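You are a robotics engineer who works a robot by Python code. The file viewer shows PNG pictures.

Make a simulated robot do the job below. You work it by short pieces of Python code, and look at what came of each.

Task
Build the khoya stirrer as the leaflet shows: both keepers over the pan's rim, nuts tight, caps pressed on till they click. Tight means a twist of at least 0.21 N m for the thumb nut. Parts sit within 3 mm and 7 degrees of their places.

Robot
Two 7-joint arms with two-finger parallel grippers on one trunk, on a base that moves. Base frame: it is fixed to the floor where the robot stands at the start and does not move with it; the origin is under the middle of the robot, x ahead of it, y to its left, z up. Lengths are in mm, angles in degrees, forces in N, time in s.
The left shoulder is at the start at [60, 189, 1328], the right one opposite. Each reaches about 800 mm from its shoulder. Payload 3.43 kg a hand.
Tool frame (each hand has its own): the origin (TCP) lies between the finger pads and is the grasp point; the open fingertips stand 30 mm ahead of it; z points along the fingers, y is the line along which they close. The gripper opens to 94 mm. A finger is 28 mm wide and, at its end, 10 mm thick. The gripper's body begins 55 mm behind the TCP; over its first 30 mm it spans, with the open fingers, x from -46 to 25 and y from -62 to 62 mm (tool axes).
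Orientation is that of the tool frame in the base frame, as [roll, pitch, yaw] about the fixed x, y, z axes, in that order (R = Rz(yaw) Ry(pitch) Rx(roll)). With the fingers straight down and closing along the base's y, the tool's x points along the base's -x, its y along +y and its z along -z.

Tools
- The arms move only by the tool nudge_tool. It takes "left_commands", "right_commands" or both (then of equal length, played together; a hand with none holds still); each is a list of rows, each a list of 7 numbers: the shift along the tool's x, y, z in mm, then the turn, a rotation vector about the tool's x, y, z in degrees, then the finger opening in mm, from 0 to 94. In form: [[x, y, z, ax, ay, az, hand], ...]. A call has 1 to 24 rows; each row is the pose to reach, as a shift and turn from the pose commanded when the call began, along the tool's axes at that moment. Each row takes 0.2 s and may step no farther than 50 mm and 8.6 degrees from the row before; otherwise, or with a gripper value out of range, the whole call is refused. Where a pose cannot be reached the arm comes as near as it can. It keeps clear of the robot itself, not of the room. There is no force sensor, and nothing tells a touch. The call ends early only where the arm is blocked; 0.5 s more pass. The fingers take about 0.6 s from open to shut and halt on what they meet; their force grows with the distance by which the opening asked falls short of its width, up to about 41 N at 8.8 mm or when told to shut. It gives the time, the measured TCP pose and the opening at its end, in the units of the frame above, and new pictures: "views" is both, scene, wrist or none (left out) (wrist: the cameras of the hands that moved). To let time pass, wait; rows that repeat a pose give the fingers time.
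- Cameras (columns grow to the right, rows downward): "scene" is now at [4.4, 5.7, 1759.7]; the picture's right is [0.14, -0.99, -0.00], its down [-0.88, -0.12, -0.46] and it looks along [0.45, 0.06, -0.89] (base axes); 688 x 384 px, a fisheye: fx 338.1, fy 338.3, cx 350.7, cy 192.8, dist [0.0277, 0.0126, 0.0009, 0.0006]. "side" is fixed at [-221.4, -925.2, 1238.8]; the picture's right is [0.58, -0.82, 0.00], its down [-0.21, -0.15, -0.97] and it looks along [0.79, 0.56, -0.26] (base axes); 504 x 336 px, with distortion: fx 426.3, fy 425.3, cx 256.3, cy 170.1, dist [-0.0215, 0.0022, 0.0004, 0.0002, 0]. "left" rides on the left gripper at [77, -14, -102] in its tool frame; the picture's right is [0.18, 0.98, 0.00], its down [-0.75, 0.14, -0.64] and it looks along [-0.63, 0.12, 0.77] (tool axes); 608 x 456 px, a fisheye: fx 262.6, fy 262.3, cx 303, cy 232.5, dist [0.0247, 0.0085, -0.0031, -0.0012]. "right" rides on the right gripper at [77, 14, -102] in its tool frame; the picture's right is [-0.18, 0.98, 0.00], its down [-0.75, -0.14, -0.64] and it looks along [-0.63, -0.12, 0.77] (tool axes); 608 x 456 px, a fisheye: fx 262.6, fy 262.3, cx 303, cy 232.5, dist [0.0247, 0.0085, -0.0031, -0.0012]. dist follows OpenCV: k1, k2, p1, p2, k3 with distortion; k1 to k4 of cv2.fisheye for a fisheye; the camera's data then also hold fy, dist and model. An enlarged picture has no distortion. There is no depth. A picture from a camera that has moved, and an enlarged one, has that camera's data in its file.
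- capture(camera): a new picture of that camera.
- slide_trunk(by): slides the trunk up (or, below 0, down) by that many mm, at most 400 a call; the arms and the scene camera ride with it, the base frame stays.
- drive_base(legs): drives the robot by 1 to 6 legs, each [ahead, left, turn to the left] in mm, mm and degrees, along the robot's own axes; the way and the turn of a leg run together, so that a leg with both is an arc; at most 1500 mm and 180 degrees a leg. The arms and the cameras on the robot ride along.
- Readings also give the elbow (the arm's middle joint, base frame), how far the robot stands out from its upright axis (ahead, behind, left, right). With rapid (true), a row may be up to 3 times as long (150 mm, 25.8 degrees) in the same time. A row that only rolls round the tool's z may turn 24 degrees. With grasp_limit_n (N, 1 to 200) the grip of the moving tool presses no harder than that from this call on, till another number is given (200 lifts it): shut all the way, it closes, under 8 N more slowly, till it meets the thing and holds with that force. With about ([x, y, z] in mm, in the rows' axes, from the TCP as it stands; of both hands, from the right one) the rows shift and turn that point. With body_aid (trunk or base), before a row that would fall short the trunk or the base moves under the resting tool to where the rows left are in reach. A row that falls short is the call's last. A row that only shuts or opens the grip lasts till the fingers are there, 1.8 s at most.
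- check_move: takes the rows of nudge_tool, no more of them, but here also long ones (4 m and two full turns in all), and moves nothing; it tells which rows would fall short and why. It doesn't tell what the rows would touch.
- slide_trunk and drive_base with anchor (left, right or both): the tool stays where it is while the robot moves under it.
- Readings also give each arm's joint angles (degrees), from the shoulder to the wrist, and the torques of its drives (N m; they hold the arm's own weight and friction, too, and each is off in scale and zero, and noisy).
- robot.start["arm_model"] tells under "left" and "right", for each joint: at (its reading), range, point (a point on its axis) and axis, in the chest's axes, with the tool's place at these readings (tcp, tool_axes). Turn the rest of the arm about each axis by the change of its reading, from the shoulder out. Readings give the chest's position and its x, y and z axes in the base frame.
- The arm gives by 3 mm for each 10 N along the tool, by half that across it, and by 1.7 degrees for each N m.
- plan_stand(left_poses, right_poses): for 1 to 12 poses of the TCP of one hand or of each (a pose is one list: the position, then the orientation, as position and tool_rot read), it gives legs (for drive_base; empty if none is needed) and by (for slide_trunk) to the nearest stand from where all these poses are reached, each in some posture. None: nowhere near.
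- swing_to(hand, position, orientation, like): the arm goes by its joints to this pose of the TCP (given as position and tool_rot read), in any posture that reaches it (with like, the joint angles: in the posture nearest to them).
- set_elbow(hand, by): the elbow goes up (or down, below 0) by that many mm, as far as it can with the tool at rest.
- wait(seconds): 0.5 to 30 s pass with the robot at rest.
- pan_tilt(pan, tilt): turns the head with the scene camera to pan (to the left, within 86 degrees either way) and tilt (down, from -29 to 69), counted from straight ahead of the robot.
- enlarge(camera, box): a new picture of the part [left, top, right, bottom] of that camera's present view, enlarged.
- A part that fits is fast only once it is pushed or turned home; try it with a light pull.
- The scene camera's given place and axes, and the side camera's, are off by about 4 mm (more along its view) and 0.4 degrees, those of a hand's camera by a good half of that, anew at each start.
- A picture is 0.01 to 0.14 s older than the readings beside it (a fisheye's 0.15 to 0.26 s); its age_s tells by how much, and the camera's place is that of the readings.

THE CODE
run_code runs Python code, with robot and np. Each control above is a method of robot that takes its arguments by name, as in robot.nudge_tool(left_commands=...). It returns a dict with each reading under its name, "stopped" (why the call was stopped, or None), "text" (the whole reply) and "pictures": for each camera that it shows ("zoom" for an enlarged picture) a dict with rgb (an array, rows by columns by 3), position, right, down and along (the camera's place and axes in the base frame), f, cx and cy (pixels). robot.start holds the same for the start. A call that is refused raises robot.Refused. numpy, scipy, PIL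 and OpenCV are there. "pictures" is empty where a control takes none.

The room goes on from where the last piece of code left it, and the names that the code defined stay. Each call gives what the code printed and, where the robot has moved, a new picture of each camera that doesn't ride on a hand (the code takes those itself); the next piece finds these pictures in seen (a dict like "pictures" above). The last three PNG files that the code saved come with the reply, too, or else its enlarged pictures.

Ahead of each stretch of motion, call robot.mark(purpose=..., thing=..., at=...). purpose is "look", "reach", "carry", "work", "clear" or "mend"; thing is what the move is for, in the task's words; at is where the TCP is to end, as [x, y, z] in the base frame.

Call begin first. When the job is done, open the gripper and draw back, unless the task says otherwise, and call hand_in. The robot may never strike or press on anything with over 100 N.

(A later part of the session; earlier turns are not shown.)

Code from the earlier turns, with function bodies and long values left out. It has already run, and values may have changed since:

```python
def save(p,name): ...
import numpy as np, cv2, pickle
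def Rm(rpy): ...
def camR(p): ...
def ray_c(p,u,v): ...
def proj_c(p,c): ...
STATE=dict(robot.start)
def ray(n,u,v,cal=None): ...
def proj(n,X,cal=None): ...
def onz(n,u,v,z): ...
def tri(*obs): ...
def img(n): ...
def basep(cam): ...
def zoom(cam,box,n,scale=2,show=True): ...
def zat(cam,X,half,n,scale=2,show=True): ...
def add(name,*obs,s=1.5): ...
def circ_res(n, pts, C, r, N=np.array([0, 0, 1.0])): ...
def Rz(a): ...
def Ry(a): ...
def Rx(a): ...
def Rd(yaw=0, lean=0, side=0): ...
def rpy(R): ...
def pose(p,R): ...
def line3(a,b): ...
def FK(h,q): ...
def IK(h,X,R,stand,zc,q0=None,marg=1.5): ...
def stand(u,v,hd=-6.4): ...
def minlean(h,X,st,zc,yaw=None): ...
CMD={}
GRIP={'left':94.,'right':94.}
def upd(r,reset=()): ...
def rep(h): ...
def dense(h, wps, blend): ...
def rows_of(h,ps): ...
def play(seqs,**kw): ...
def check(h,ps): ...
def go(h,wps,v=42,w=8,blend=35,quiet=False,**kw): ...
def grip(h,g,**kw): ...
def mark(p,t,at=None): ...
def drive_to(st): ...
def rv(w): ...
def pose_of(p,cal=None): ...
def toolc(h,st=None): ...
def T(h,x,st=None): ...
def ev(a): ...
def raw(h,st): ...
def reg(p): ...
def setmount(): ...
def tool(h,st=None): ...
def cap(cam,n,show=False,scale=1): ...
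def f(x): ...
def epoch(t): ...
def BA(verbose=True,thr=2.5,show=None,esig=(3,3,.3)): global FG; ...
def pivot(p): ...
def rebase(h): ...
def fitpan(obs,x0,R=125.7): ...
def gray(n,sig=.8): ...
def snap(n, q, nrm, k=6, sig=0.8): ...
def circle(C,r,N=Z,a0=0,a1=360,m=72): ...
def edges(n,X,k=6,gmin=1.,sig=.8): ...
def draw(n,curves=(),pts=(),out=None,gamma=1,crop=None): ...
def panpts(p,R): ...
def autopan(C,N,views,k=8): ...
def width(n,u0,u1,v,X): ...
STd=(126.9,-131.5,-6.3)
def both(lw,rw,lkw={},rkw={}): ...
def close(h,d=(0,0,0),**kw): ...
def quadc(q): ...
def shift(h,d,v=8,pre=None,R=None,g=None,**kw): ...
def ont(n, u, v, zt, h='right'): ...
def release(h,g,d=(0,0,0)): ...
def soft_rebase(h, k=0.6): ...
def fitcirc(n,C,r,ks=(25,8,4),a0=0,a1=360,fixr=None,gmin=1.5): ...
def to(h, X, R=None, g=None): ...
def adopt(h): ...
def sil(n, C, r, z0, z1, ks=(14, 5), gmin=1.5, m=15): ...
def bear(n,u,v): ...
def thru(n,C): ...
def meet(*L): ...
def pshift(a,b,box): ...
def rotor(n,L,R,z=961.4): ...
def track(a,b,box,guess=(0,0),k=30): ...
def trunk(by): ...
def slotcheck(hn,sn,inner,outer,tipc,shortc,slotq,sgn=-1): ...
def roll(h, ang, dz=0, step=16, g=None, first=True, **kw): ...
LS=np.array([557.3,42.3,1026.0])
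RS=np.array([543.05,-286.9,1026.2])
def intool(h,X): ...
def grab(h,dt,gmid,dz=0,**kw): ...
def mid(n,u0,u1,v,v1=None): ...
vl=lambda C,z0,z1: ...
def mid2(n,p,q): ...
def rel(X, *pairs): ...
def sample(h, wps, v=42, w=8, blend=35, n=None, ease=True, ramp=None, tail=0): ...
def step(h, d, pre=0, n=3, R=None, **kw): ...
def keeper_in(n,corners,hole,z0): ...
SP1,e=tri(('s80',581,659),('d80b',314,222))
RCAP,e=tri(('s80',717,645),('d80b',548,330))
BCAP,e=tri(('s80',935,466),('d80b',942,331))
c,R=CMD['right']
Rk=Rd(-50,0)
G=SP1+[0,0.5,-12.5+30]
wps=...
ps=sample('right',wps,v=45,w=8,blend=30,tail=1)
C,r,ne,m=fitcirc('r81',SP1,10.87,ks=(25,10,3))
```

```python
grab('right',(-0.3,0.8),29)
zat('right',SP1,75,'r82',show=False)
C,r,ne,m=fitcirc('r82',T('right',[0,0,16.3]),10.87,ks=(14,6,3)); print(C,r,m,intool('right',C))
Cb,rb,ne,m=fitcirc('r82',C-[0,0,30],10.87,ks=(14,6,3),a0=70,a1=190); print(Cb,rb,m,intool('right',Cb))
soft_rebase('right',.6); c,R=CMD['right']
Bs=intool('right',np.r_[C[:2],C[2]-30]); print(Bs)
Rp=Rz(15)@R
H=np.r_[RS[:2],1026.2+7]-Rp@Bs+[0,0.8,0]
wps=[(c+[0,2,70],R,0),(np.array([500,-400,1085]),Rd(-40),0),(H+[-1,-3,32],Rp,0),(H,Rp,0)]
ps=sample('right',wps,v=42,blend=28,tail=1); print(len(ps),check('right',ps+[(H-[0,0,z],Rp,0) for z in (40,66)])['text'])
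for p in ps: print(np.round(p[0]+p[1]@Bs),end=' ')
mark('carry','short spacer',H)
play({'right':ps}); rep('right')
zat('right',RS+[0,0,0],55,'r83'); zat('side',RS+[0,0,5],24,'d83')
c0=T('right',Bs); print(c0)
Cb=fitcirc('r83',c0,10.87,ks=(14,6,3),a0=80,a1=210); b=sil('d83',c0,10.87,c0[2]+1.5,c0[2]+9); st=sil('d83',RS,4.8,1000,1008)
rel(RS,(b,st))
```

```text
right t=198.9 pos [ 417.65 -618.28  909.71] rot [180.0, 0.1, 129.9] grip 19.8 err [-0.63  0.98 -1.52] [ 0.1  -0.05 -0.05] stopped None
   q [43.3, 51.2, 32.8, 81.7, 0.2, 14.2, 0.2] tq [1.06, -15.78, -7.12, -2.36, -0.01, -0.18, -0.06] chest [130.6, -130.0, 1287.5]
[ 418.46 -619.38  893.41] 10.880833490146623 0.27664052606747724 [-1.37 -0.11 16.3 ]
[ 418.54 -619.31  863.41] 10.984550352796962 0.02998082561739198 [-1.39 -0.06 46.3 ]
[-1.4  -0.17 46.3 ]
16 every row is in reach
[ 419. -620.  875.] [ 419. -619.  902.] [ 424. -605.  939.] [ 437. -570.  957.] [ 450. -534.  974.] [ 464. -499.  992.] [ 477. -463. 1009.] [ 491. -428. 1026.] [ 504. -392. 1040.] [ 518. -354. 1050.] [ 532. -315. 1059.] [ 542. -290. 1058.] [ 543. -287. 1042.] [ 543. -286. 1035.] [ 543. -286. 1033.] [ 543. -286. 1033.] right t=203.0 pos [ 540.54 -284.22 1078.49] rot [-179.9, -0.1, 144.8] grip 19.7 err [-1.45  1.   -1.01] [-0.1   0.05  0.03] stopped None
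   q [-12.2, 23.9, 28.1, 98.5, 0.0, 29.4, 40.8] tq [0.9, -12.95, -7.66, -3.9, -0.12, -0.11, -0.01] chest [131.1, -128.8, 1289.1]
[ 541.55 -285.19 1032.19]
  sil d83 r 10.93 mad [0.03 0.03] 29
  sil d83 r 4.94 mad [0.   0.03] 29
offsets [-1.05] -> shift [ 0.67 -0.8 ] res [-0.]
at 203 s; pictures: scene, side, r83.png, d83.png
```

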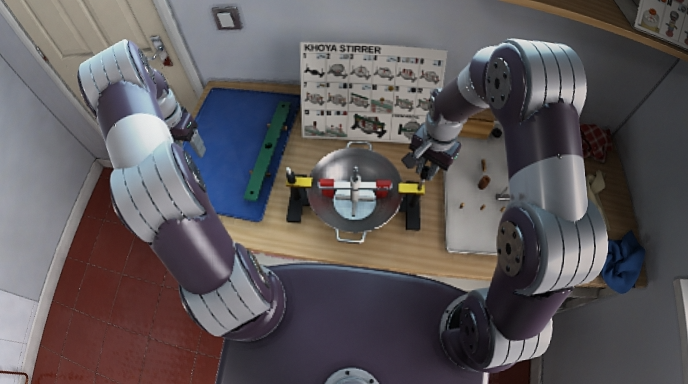

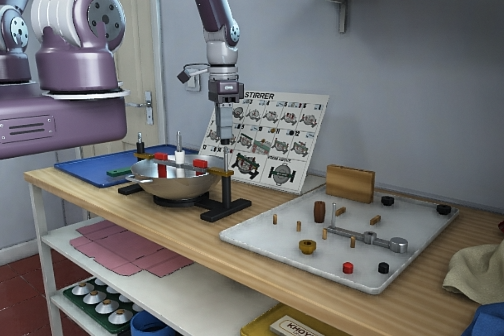

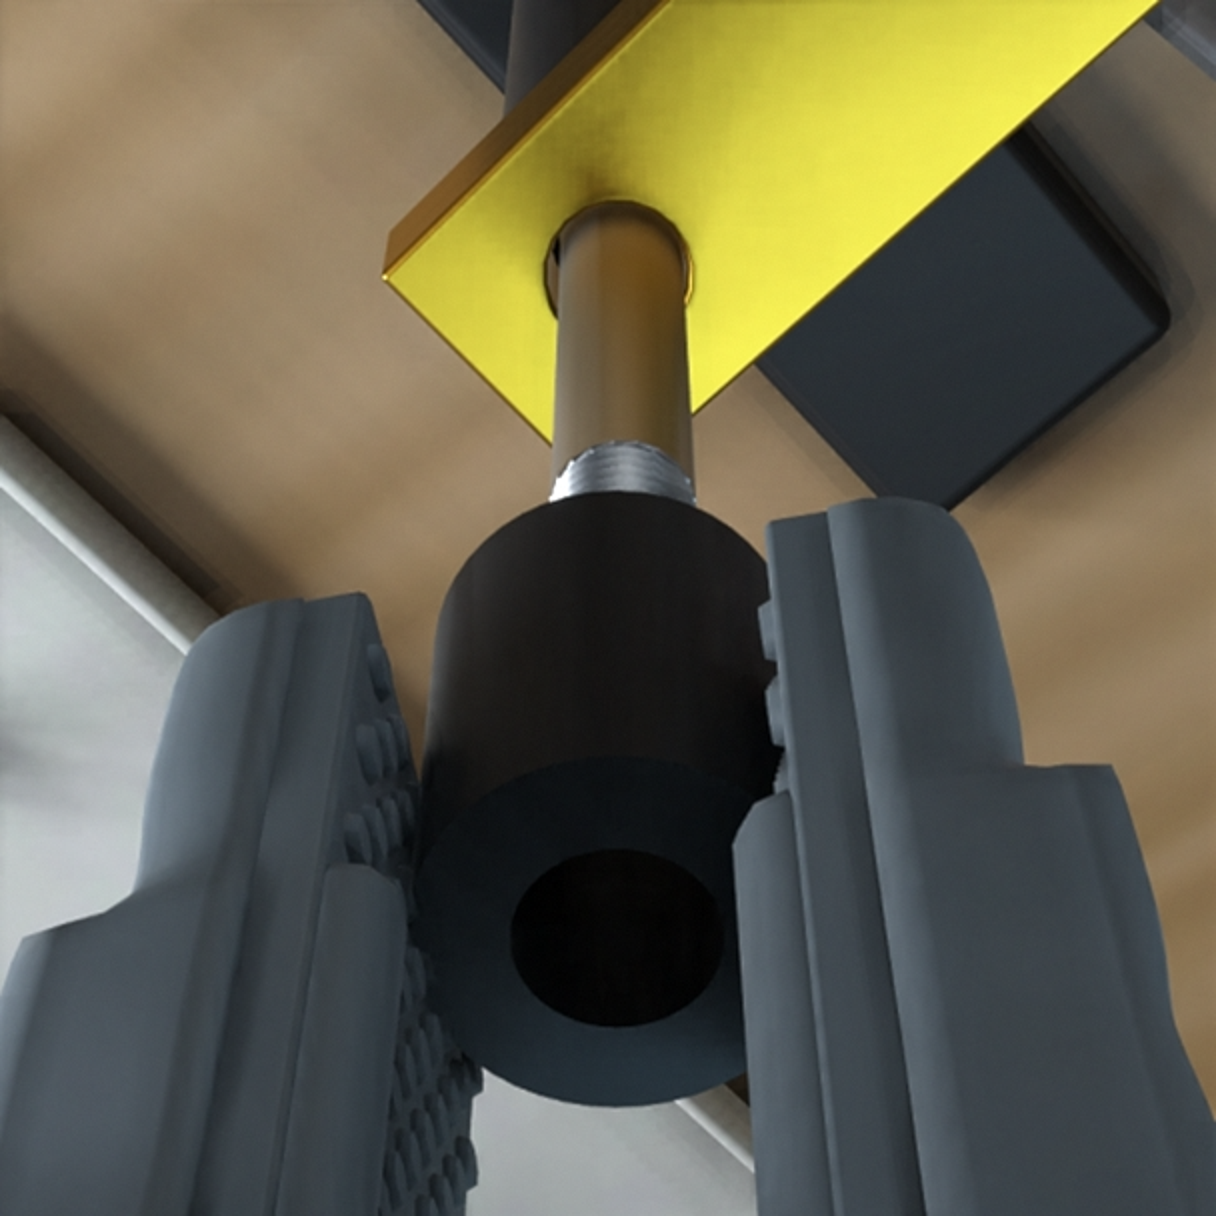

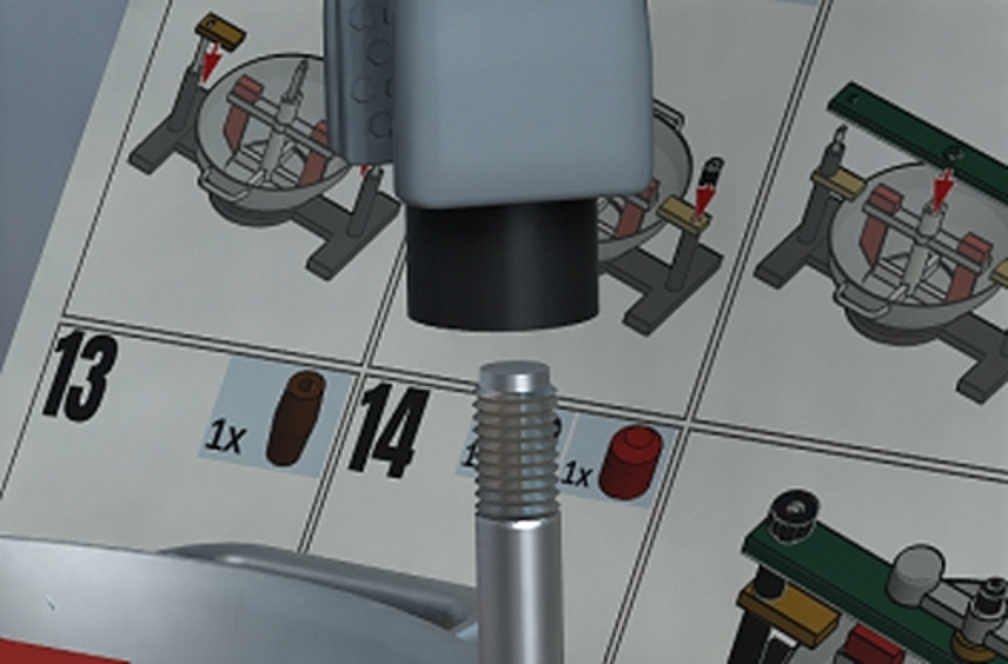

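```python
d=rel(RS,(thru('r83',Cb[0]),mid2('r83',(552,470),(695,470))),(b,st))
step('right',[d[0]*.8,d[1]*.8,-8.5],pre=0)
zat('right',RS+[0,0,0],55,'r84'); zat('side',RS+[0,0,5],24,'d84')
c0=T('right',Bs)
Cb=fitcirc('r84',c0,10.87,ks=(14,6,3),a0=80,a1=210); b=sil('d84',c0,10.87,c0[2]+1.5,c0[2]+9); st=sil('d84',RS,4.8,1000,1008)
rel(RS,(b,st))
```

```text
offsets [ 0.66 -1.05] -> shift [ 1.25 -0.32] res [-0.  0.]
right t=204.3 pos [ 543.35 -283.95 1069.07] rot [-179.9, -0.1, 144.8] grip 19.7 err [ 0.36  1.52 -1.92] [-0.17  0.04  0.02] stopped None
   q [-12.3, 25.2, 28.6, 97.9, -0.1, 28.2, 41.0] tq [1.1, -13.54, -7.85, -3.29, 0.12, -0.01, -0.09] chest [131.2, -128.8, 1289.1]
  sil d84 r 10.97 mad [0.03 0.03] 30
  sil d84 r 4.94 mad [0.01 0.03] 29
offsets [-0.61] -> shift [ 0.39 -0.46] res [-0.]
at 204 s; pictures: scene, side, r84.png, d84.png
```

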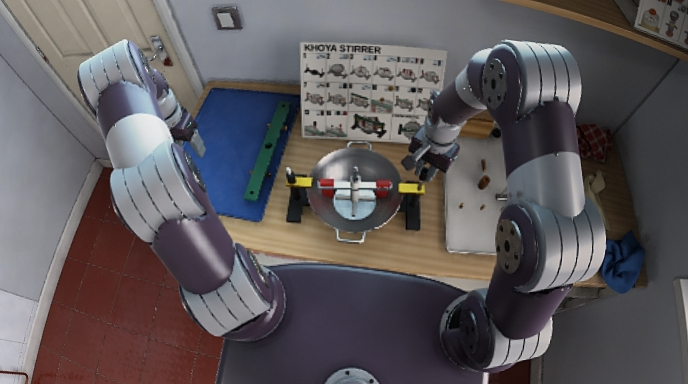

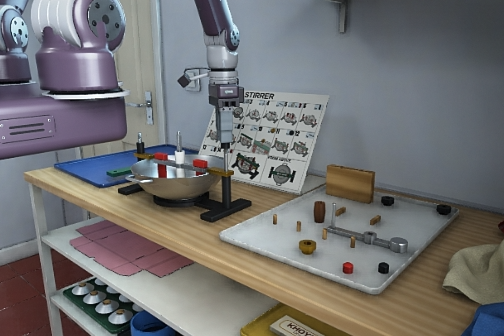

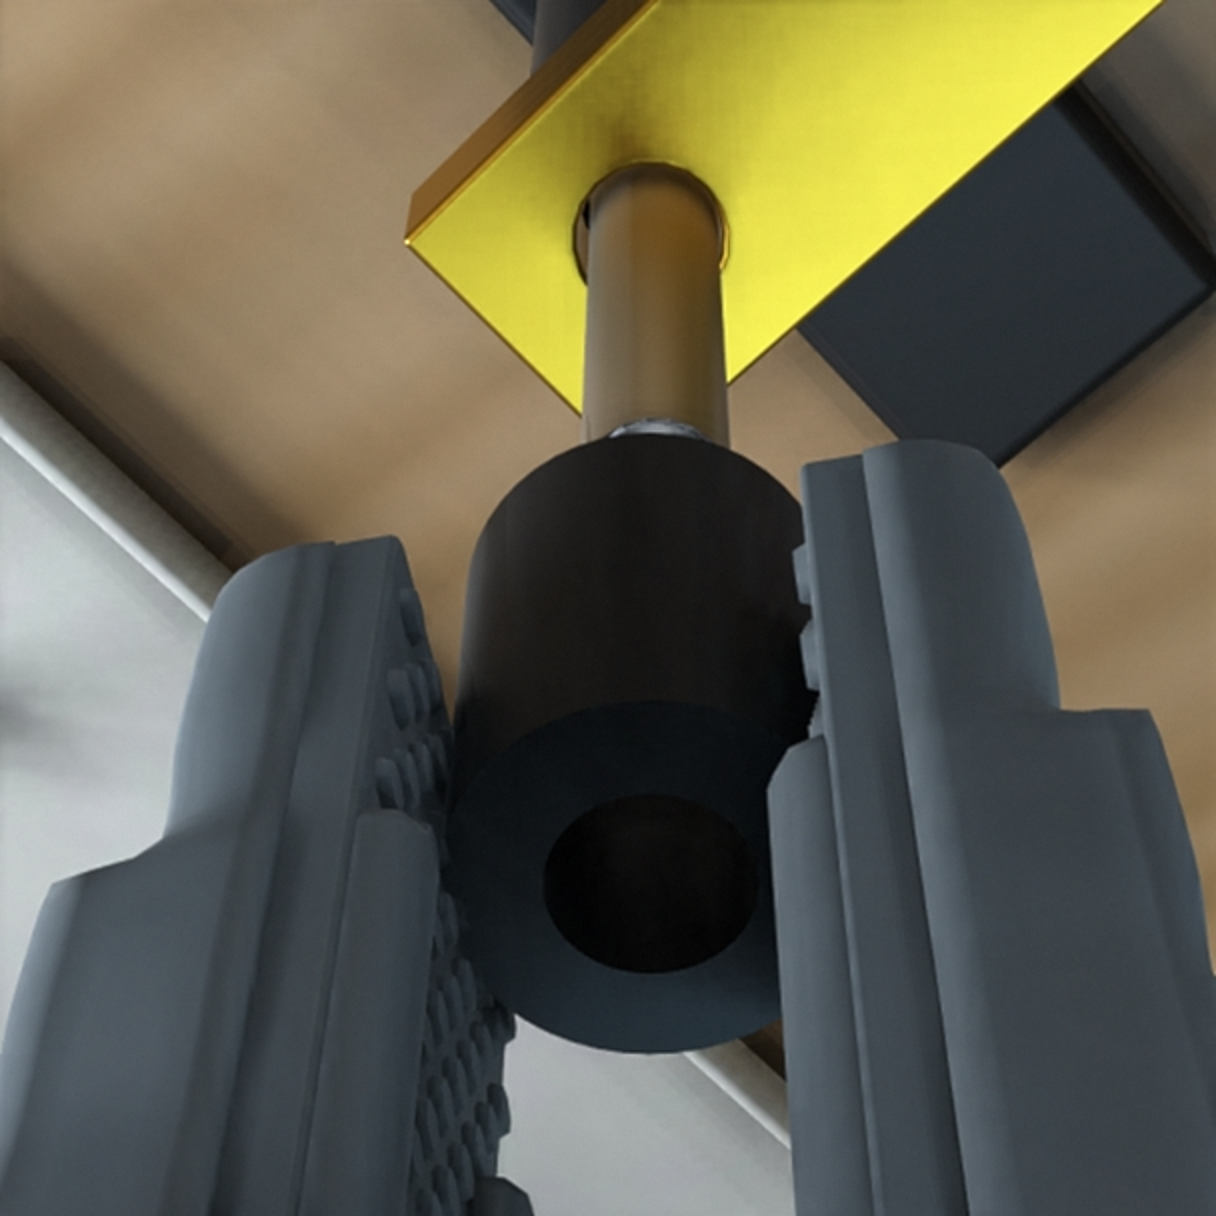

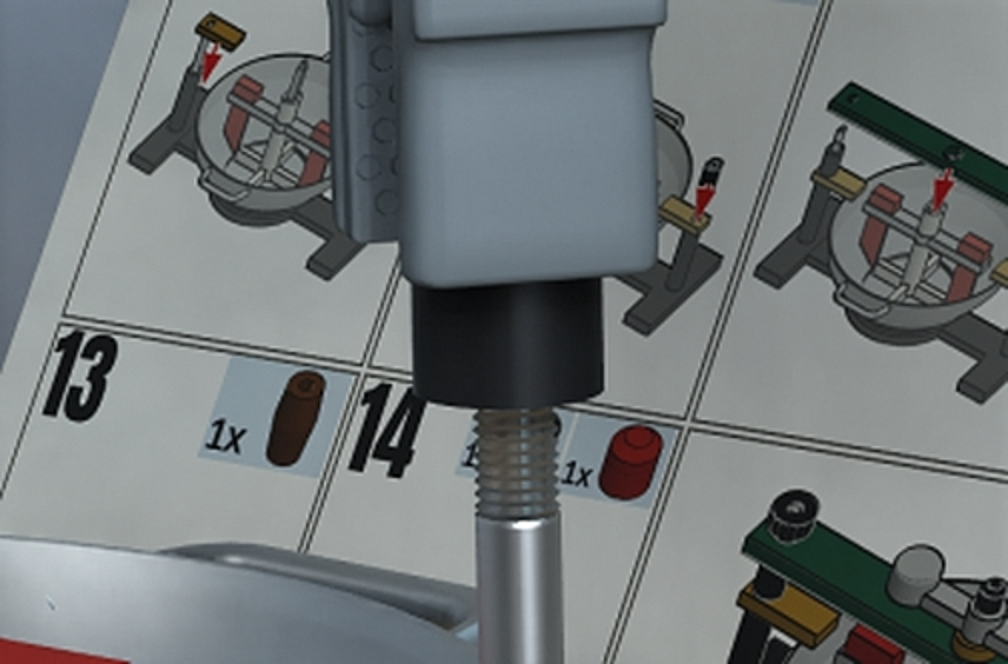

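```python
step('right',[0.9,0,-5],pre=0)
zat('right',RS+[0,0,0],55,'r85'); zat('side',RS+[0,0,5],24,'d85')
c0=T('right',Bs)
b=sil('d85',c0,10.87,c0[2]+1.5,c0[2]+9); st=sil('d85',RS,4.8,1000,1008)
rel(RS,(b,st))
```

```text
right t=205.3 pos [ 543.45 -284.4  1065.28] rot [-179.9, -0.1, 144.8] grip 19.7 err [-0.44  1.07 -0.72] [ 0.    0.06 -0.04] stopped None
   q [-12.2, 26.0, 28.8, 97.4, 0.0, 27.7, 40.9] tq [1.44, -13.6, -7.52, -3.21, -0.01, -0.24, -0.05] chest [131.2, -128.8, 1289.1]
  sil d85 r 10.96 mad [0.06 0.03] 30
  sil d85 r 4.94 mad [0.01 0.03] 29
offsets [0.26] -> shift [-0.17  0.2 ] res [0.]
at 205 s; pictures: scene, side, r85.png, d85.png
```

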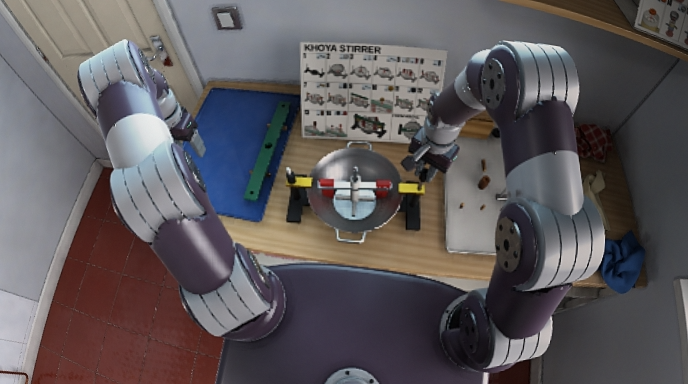

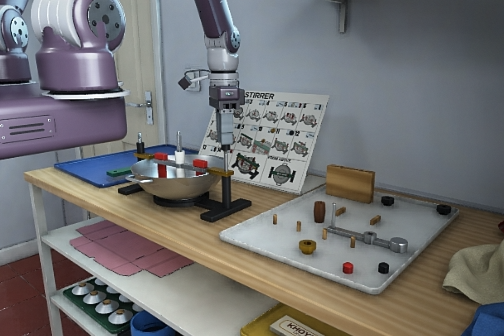

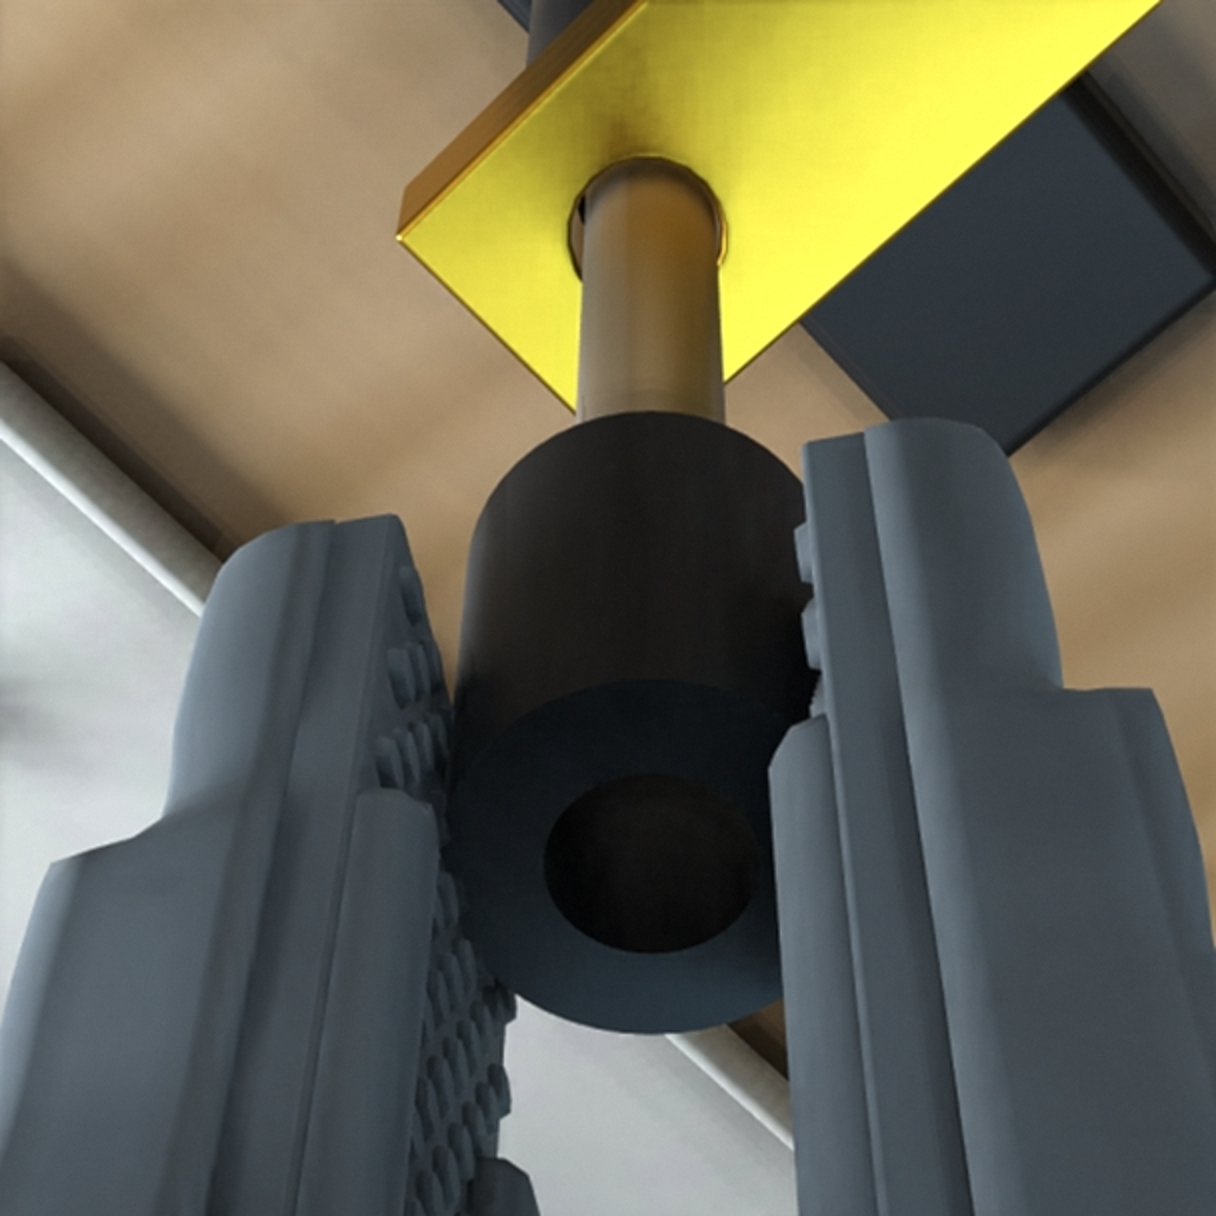

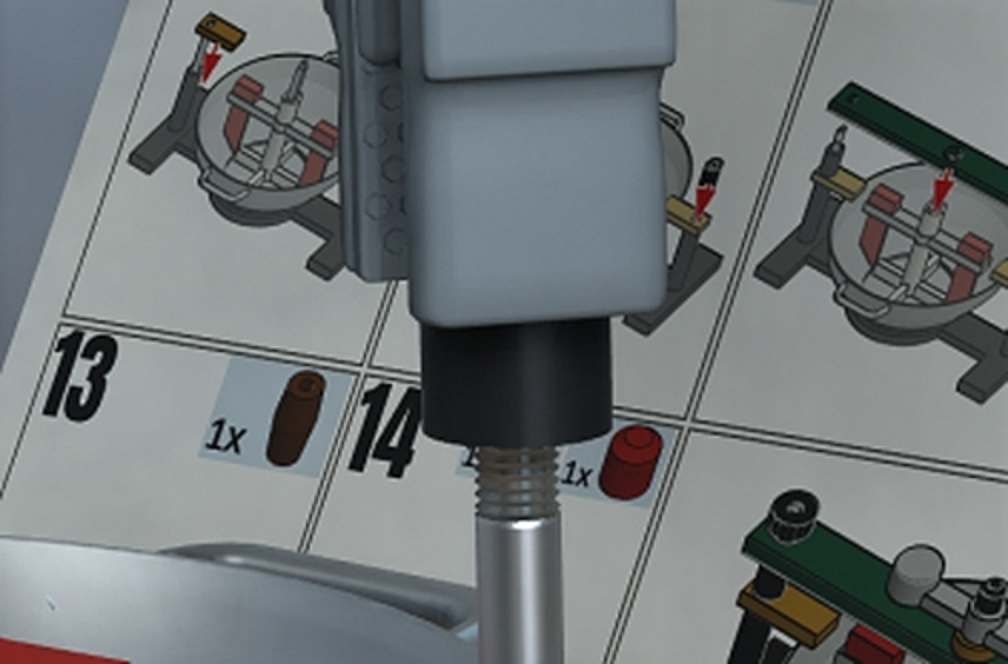

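```python
c,R=CMD['right']
ps=sample('right',[(c+[0,0.1,-51.7],R,0)],v=14,blend=2,tail=1)
play({'right':ps}); rep('right')
zat('side',RS+[0,10,-45],24,'d86'); zat('scene',[720,146,892],62,'s86'); cap('left','l86',show=True,scale=2)
```

```text
right t=207.2 pos [ 542.32 -284.91 1013.  ] rot [179.9, 0.2, 144.7] grip 19.7 err [-1.57  0.46 -1.3 ] [-0.11 -0.15 -0.06] stopped None
   q [-12.2, 32.9, 31.7, 94.0, -0.1, 21.1, 41.0] tq [1.24, -14.12, -7.88, -3.65, 0.0, -0.24, -0.06] chest [131.0, -128.6, 1289.1]
at 207 s; pictures: scene, side, d86.png, s86.png, l86.png
```

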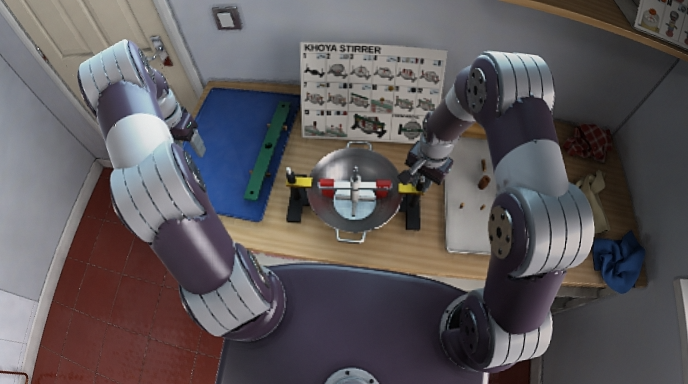

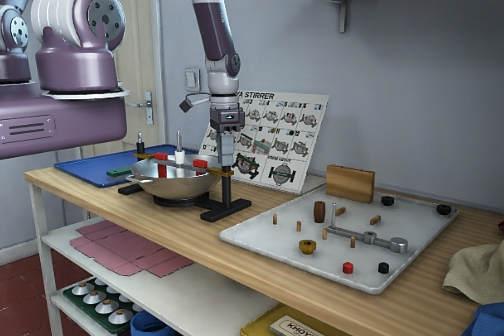

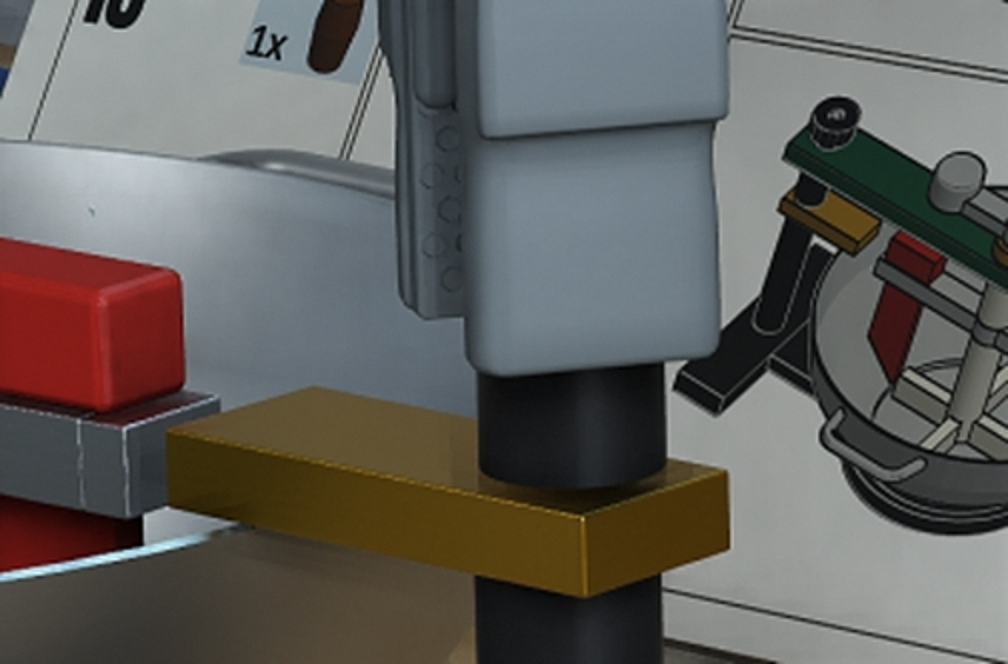

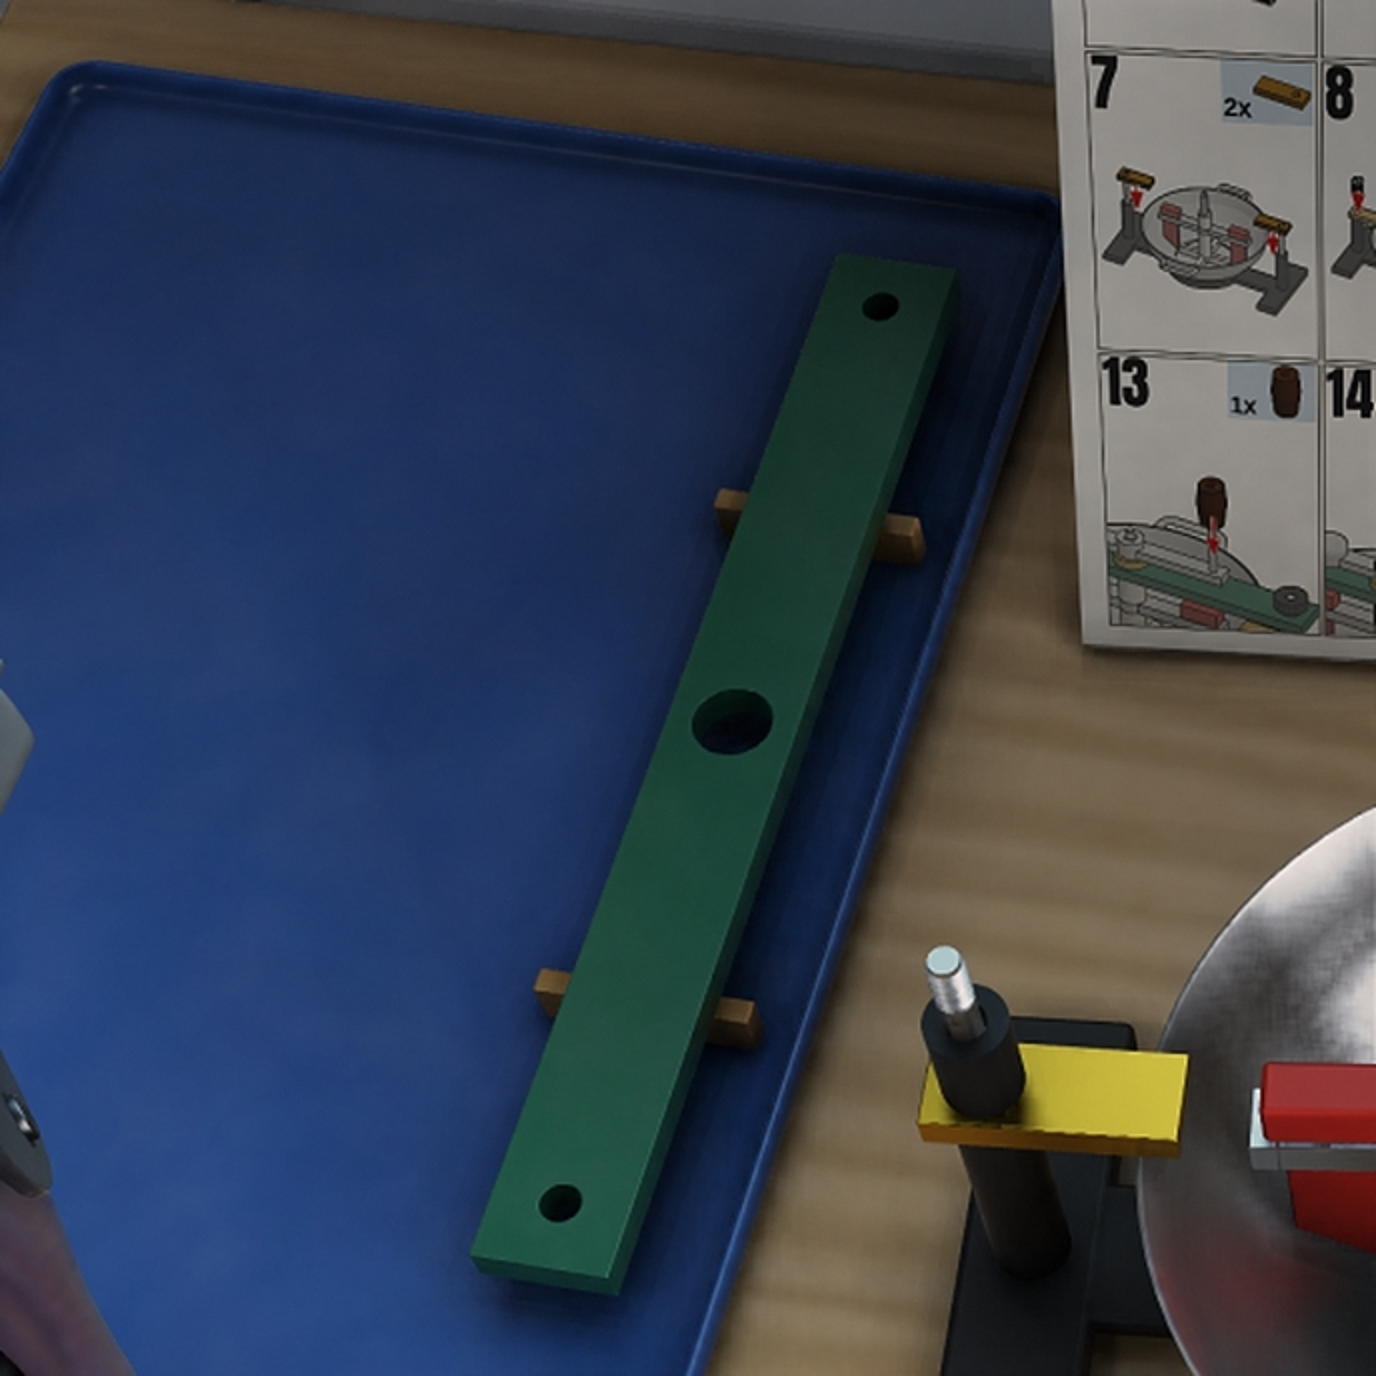

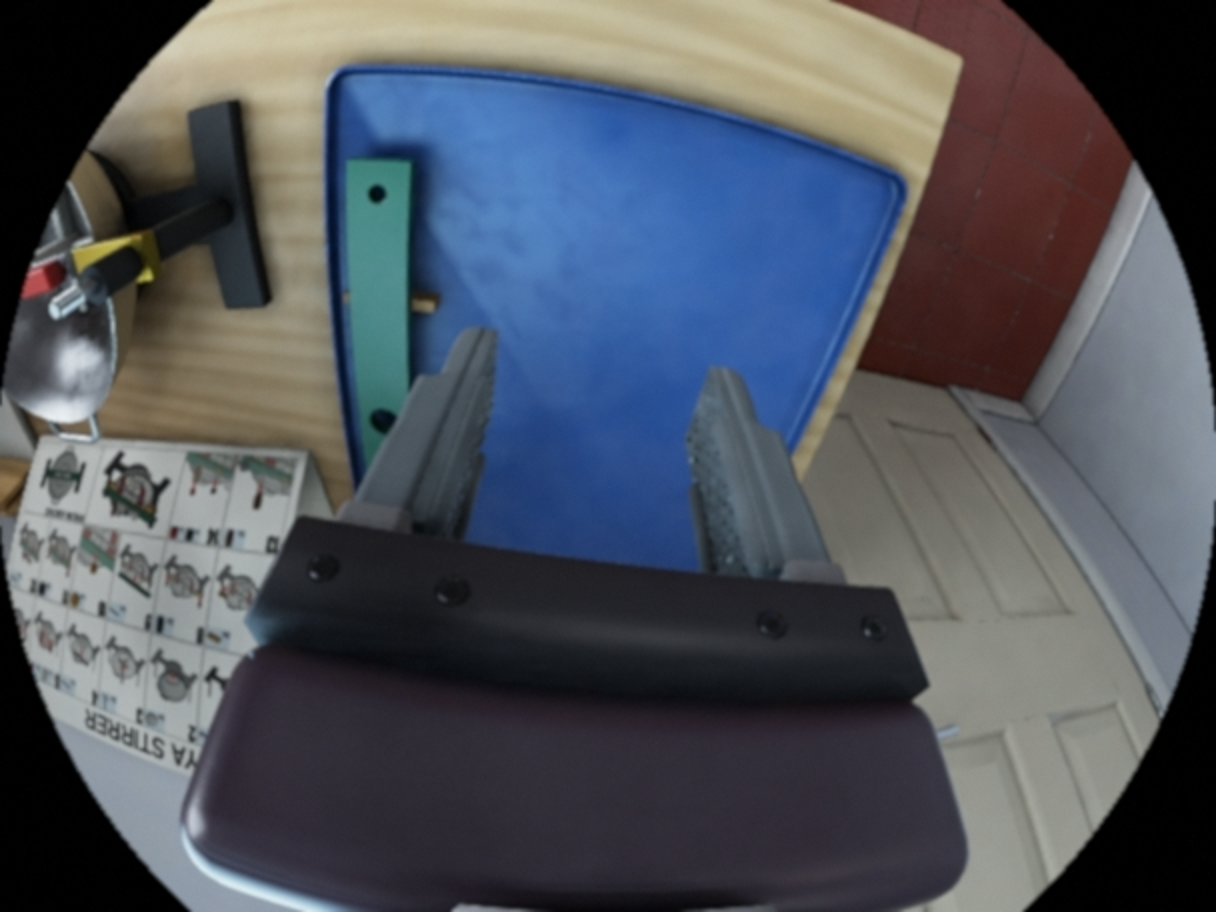

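```python
zb=892.3
hs=[fitcirc('s86',onz('s86',*p,zb),r,ks=(8,4)) for p,r in [((560,1203),5.7),((732,722),12),((880,306),5.7)]]
for h_ in hs: print(h_)
cs=np.array([onz('s86',*p,zb) for p in [(471,1255),(612,1277),(956,268),(839,254)]]); print(cs,np.linalg.norm(cs[0]-cs[1]),np.linalg.norm(cs[1]-cs[2]))
print('thick', [ (z,proj('s86',np.r_[cs[1][:2],z])) for z in (882,880,878)])
d=hs[2][0]-hs[0][0]; BAZ=np.degrees(np.arctan2(d[1],d[0])); BC=(hs[2][0]+hs[0][0])/2; print(BAZ,np.linalg.norm(d),BC,np.linalg.norm(LS-RS))
print('leaflet left edge',onz('s86',1083,645,862))
for z in (905,1000,1060,1095): print(z,IK('left',np.r_[BC[:2],z],Rd(BAZ),STd,1289))
print(STATE['left_elbow'] if 'left_elbow' in STATE else [k for k in STATE])
```

```text
(array([557.99, 171.2 , 892.3 ]), np.float64(5.861679918095056), 72, np.float64(0.21000250979952387))
(array([721.03, 146.47, 892.3 ]), np.float64(12.00024209303132), 72, np.float64(0.22457590122956697))
(array([884.17, 121.77, 892.3 ]), np.float64(5.819619026633), 72, np.float64(0.23771567467006877))
[[541.24 193.01 892.3 ]
 [535.55 153.29 892.3 ]
 [901.05  99.22 892.3 ]
 [905.98 137.77 892.3 ]] 40.1246078449704 369.48071569453083
thick [(882, array([ 621.32, 1293.52])), (880, array([ 623.11, 1296.69])), (878, array([ 624.89, 1299.85]))]
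-8.617421551024426 329.8947065724604 [721.08 146.48 892.3 ] 329.5083344924677
leaflet left edge [774.6   50.19 862.  ]
905 (np.float64(4.140681934928153e-09), array([ 16.75,  89.48, -12.86,  62.96,  -0.16,  40.42, -18.94]))
1000 (np.float64(4.890807505394572e-10), array([ 16.73,  64.77,   8.37,  61.31,  -0.15,  45.56, -18.94]))
1060 (np.float64(2.642777354958031e-07), array([ 16.72,  55.93,  10.93,  62.2 ,  -0.14,  50.94, -18.95]))
1095 (np.float64(2.2662680412809543e-08), array([ 16.72,  58.1 ,  -2.45,  71.06,  -0.13,  53.29, -18.95]))
[415.2, 187.0, 1471.8]
at 207 s; pictures: none, as the robot has not moved
```

```python
c,R=CMD['right']
mark('clear','short spacer',c+[0,0,65])
release('right',35)
soft_rebase('right',.6); c,R=CMD['right']
adopt('left')
BUSH=np.array([454.8,-559.5,883.3]); Rb=Rd(-40)
Gb=BUSH+[0,0,-8.5+30]
rw=[(c+[0,0,68],R,37),(np.array([500,-420,1050]),Rd(-38),46),(Gb+[2,8,55],Rb,52),(Gb,Rb,52)]
Rl=Rd(BAZ); Gl=np.r_[BC[:2],892.3-14.5+30]
lw=[(Gl+[-8,10,75],Rl,58),(Gl,Rl,56)]
a=sample('left',lw,v=30,blend=40,tail=1); b=sample('right',rw,v=42,blend=28,tail=1); n=max(len(a),len(b)); print(len(a),len(b))
a=[(CMD['left'][0],CMD['left'][1],GRIP['left'])]*(n-len(a))+a; b+=[b[-1]]*(n-len(b))
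print(check('left',a)['text'],check('right',b)['text'])
mark('reach','bridge',Gl)
play({'left':a,'right':b}); rep('left'); rep('right')
zat('right',BUSH,80,'r87'); zat('left',BC,110,'l87'); zat('scene',BC,62,'s87')
```

```text
15 15
every row is in reach every row is in reach
left t=211.9 pos [721.83 147.12 907.87] rot [179.6, 0.2, 171.5] grip 56.6 err [0.75 0.64 0.07] [ 0.36 -0.19 -0.06] stopped None
   q [17.2, 75.2, 14.3, 49.0, -0.4, 41.0, -18.9] tq [0.54, -13.18, -11.32, -4.52, -0.13, 0.08, 0.07] chest [131.7, -129.5, 1288.2]
right t=211.9 pos [ 455.38 -559.89  904.99] rot [179.9, 0.0, 140.2] grip 51.5 err [ 0.58 -0.39  0.19] [0.05 0.05 0.4 ] stopped None
   q [33.1, 49.6, 35.9, 83.0, 0.7, 11.4, -0.5] tq [1.26, -15.18, -6.9, -2.08, 0.05, -0.09, -0.08] chest [131.7, -129.5, 1288.2]
at 212 s; pictures: scene, side, r87.png, l87.png, s87.png
```

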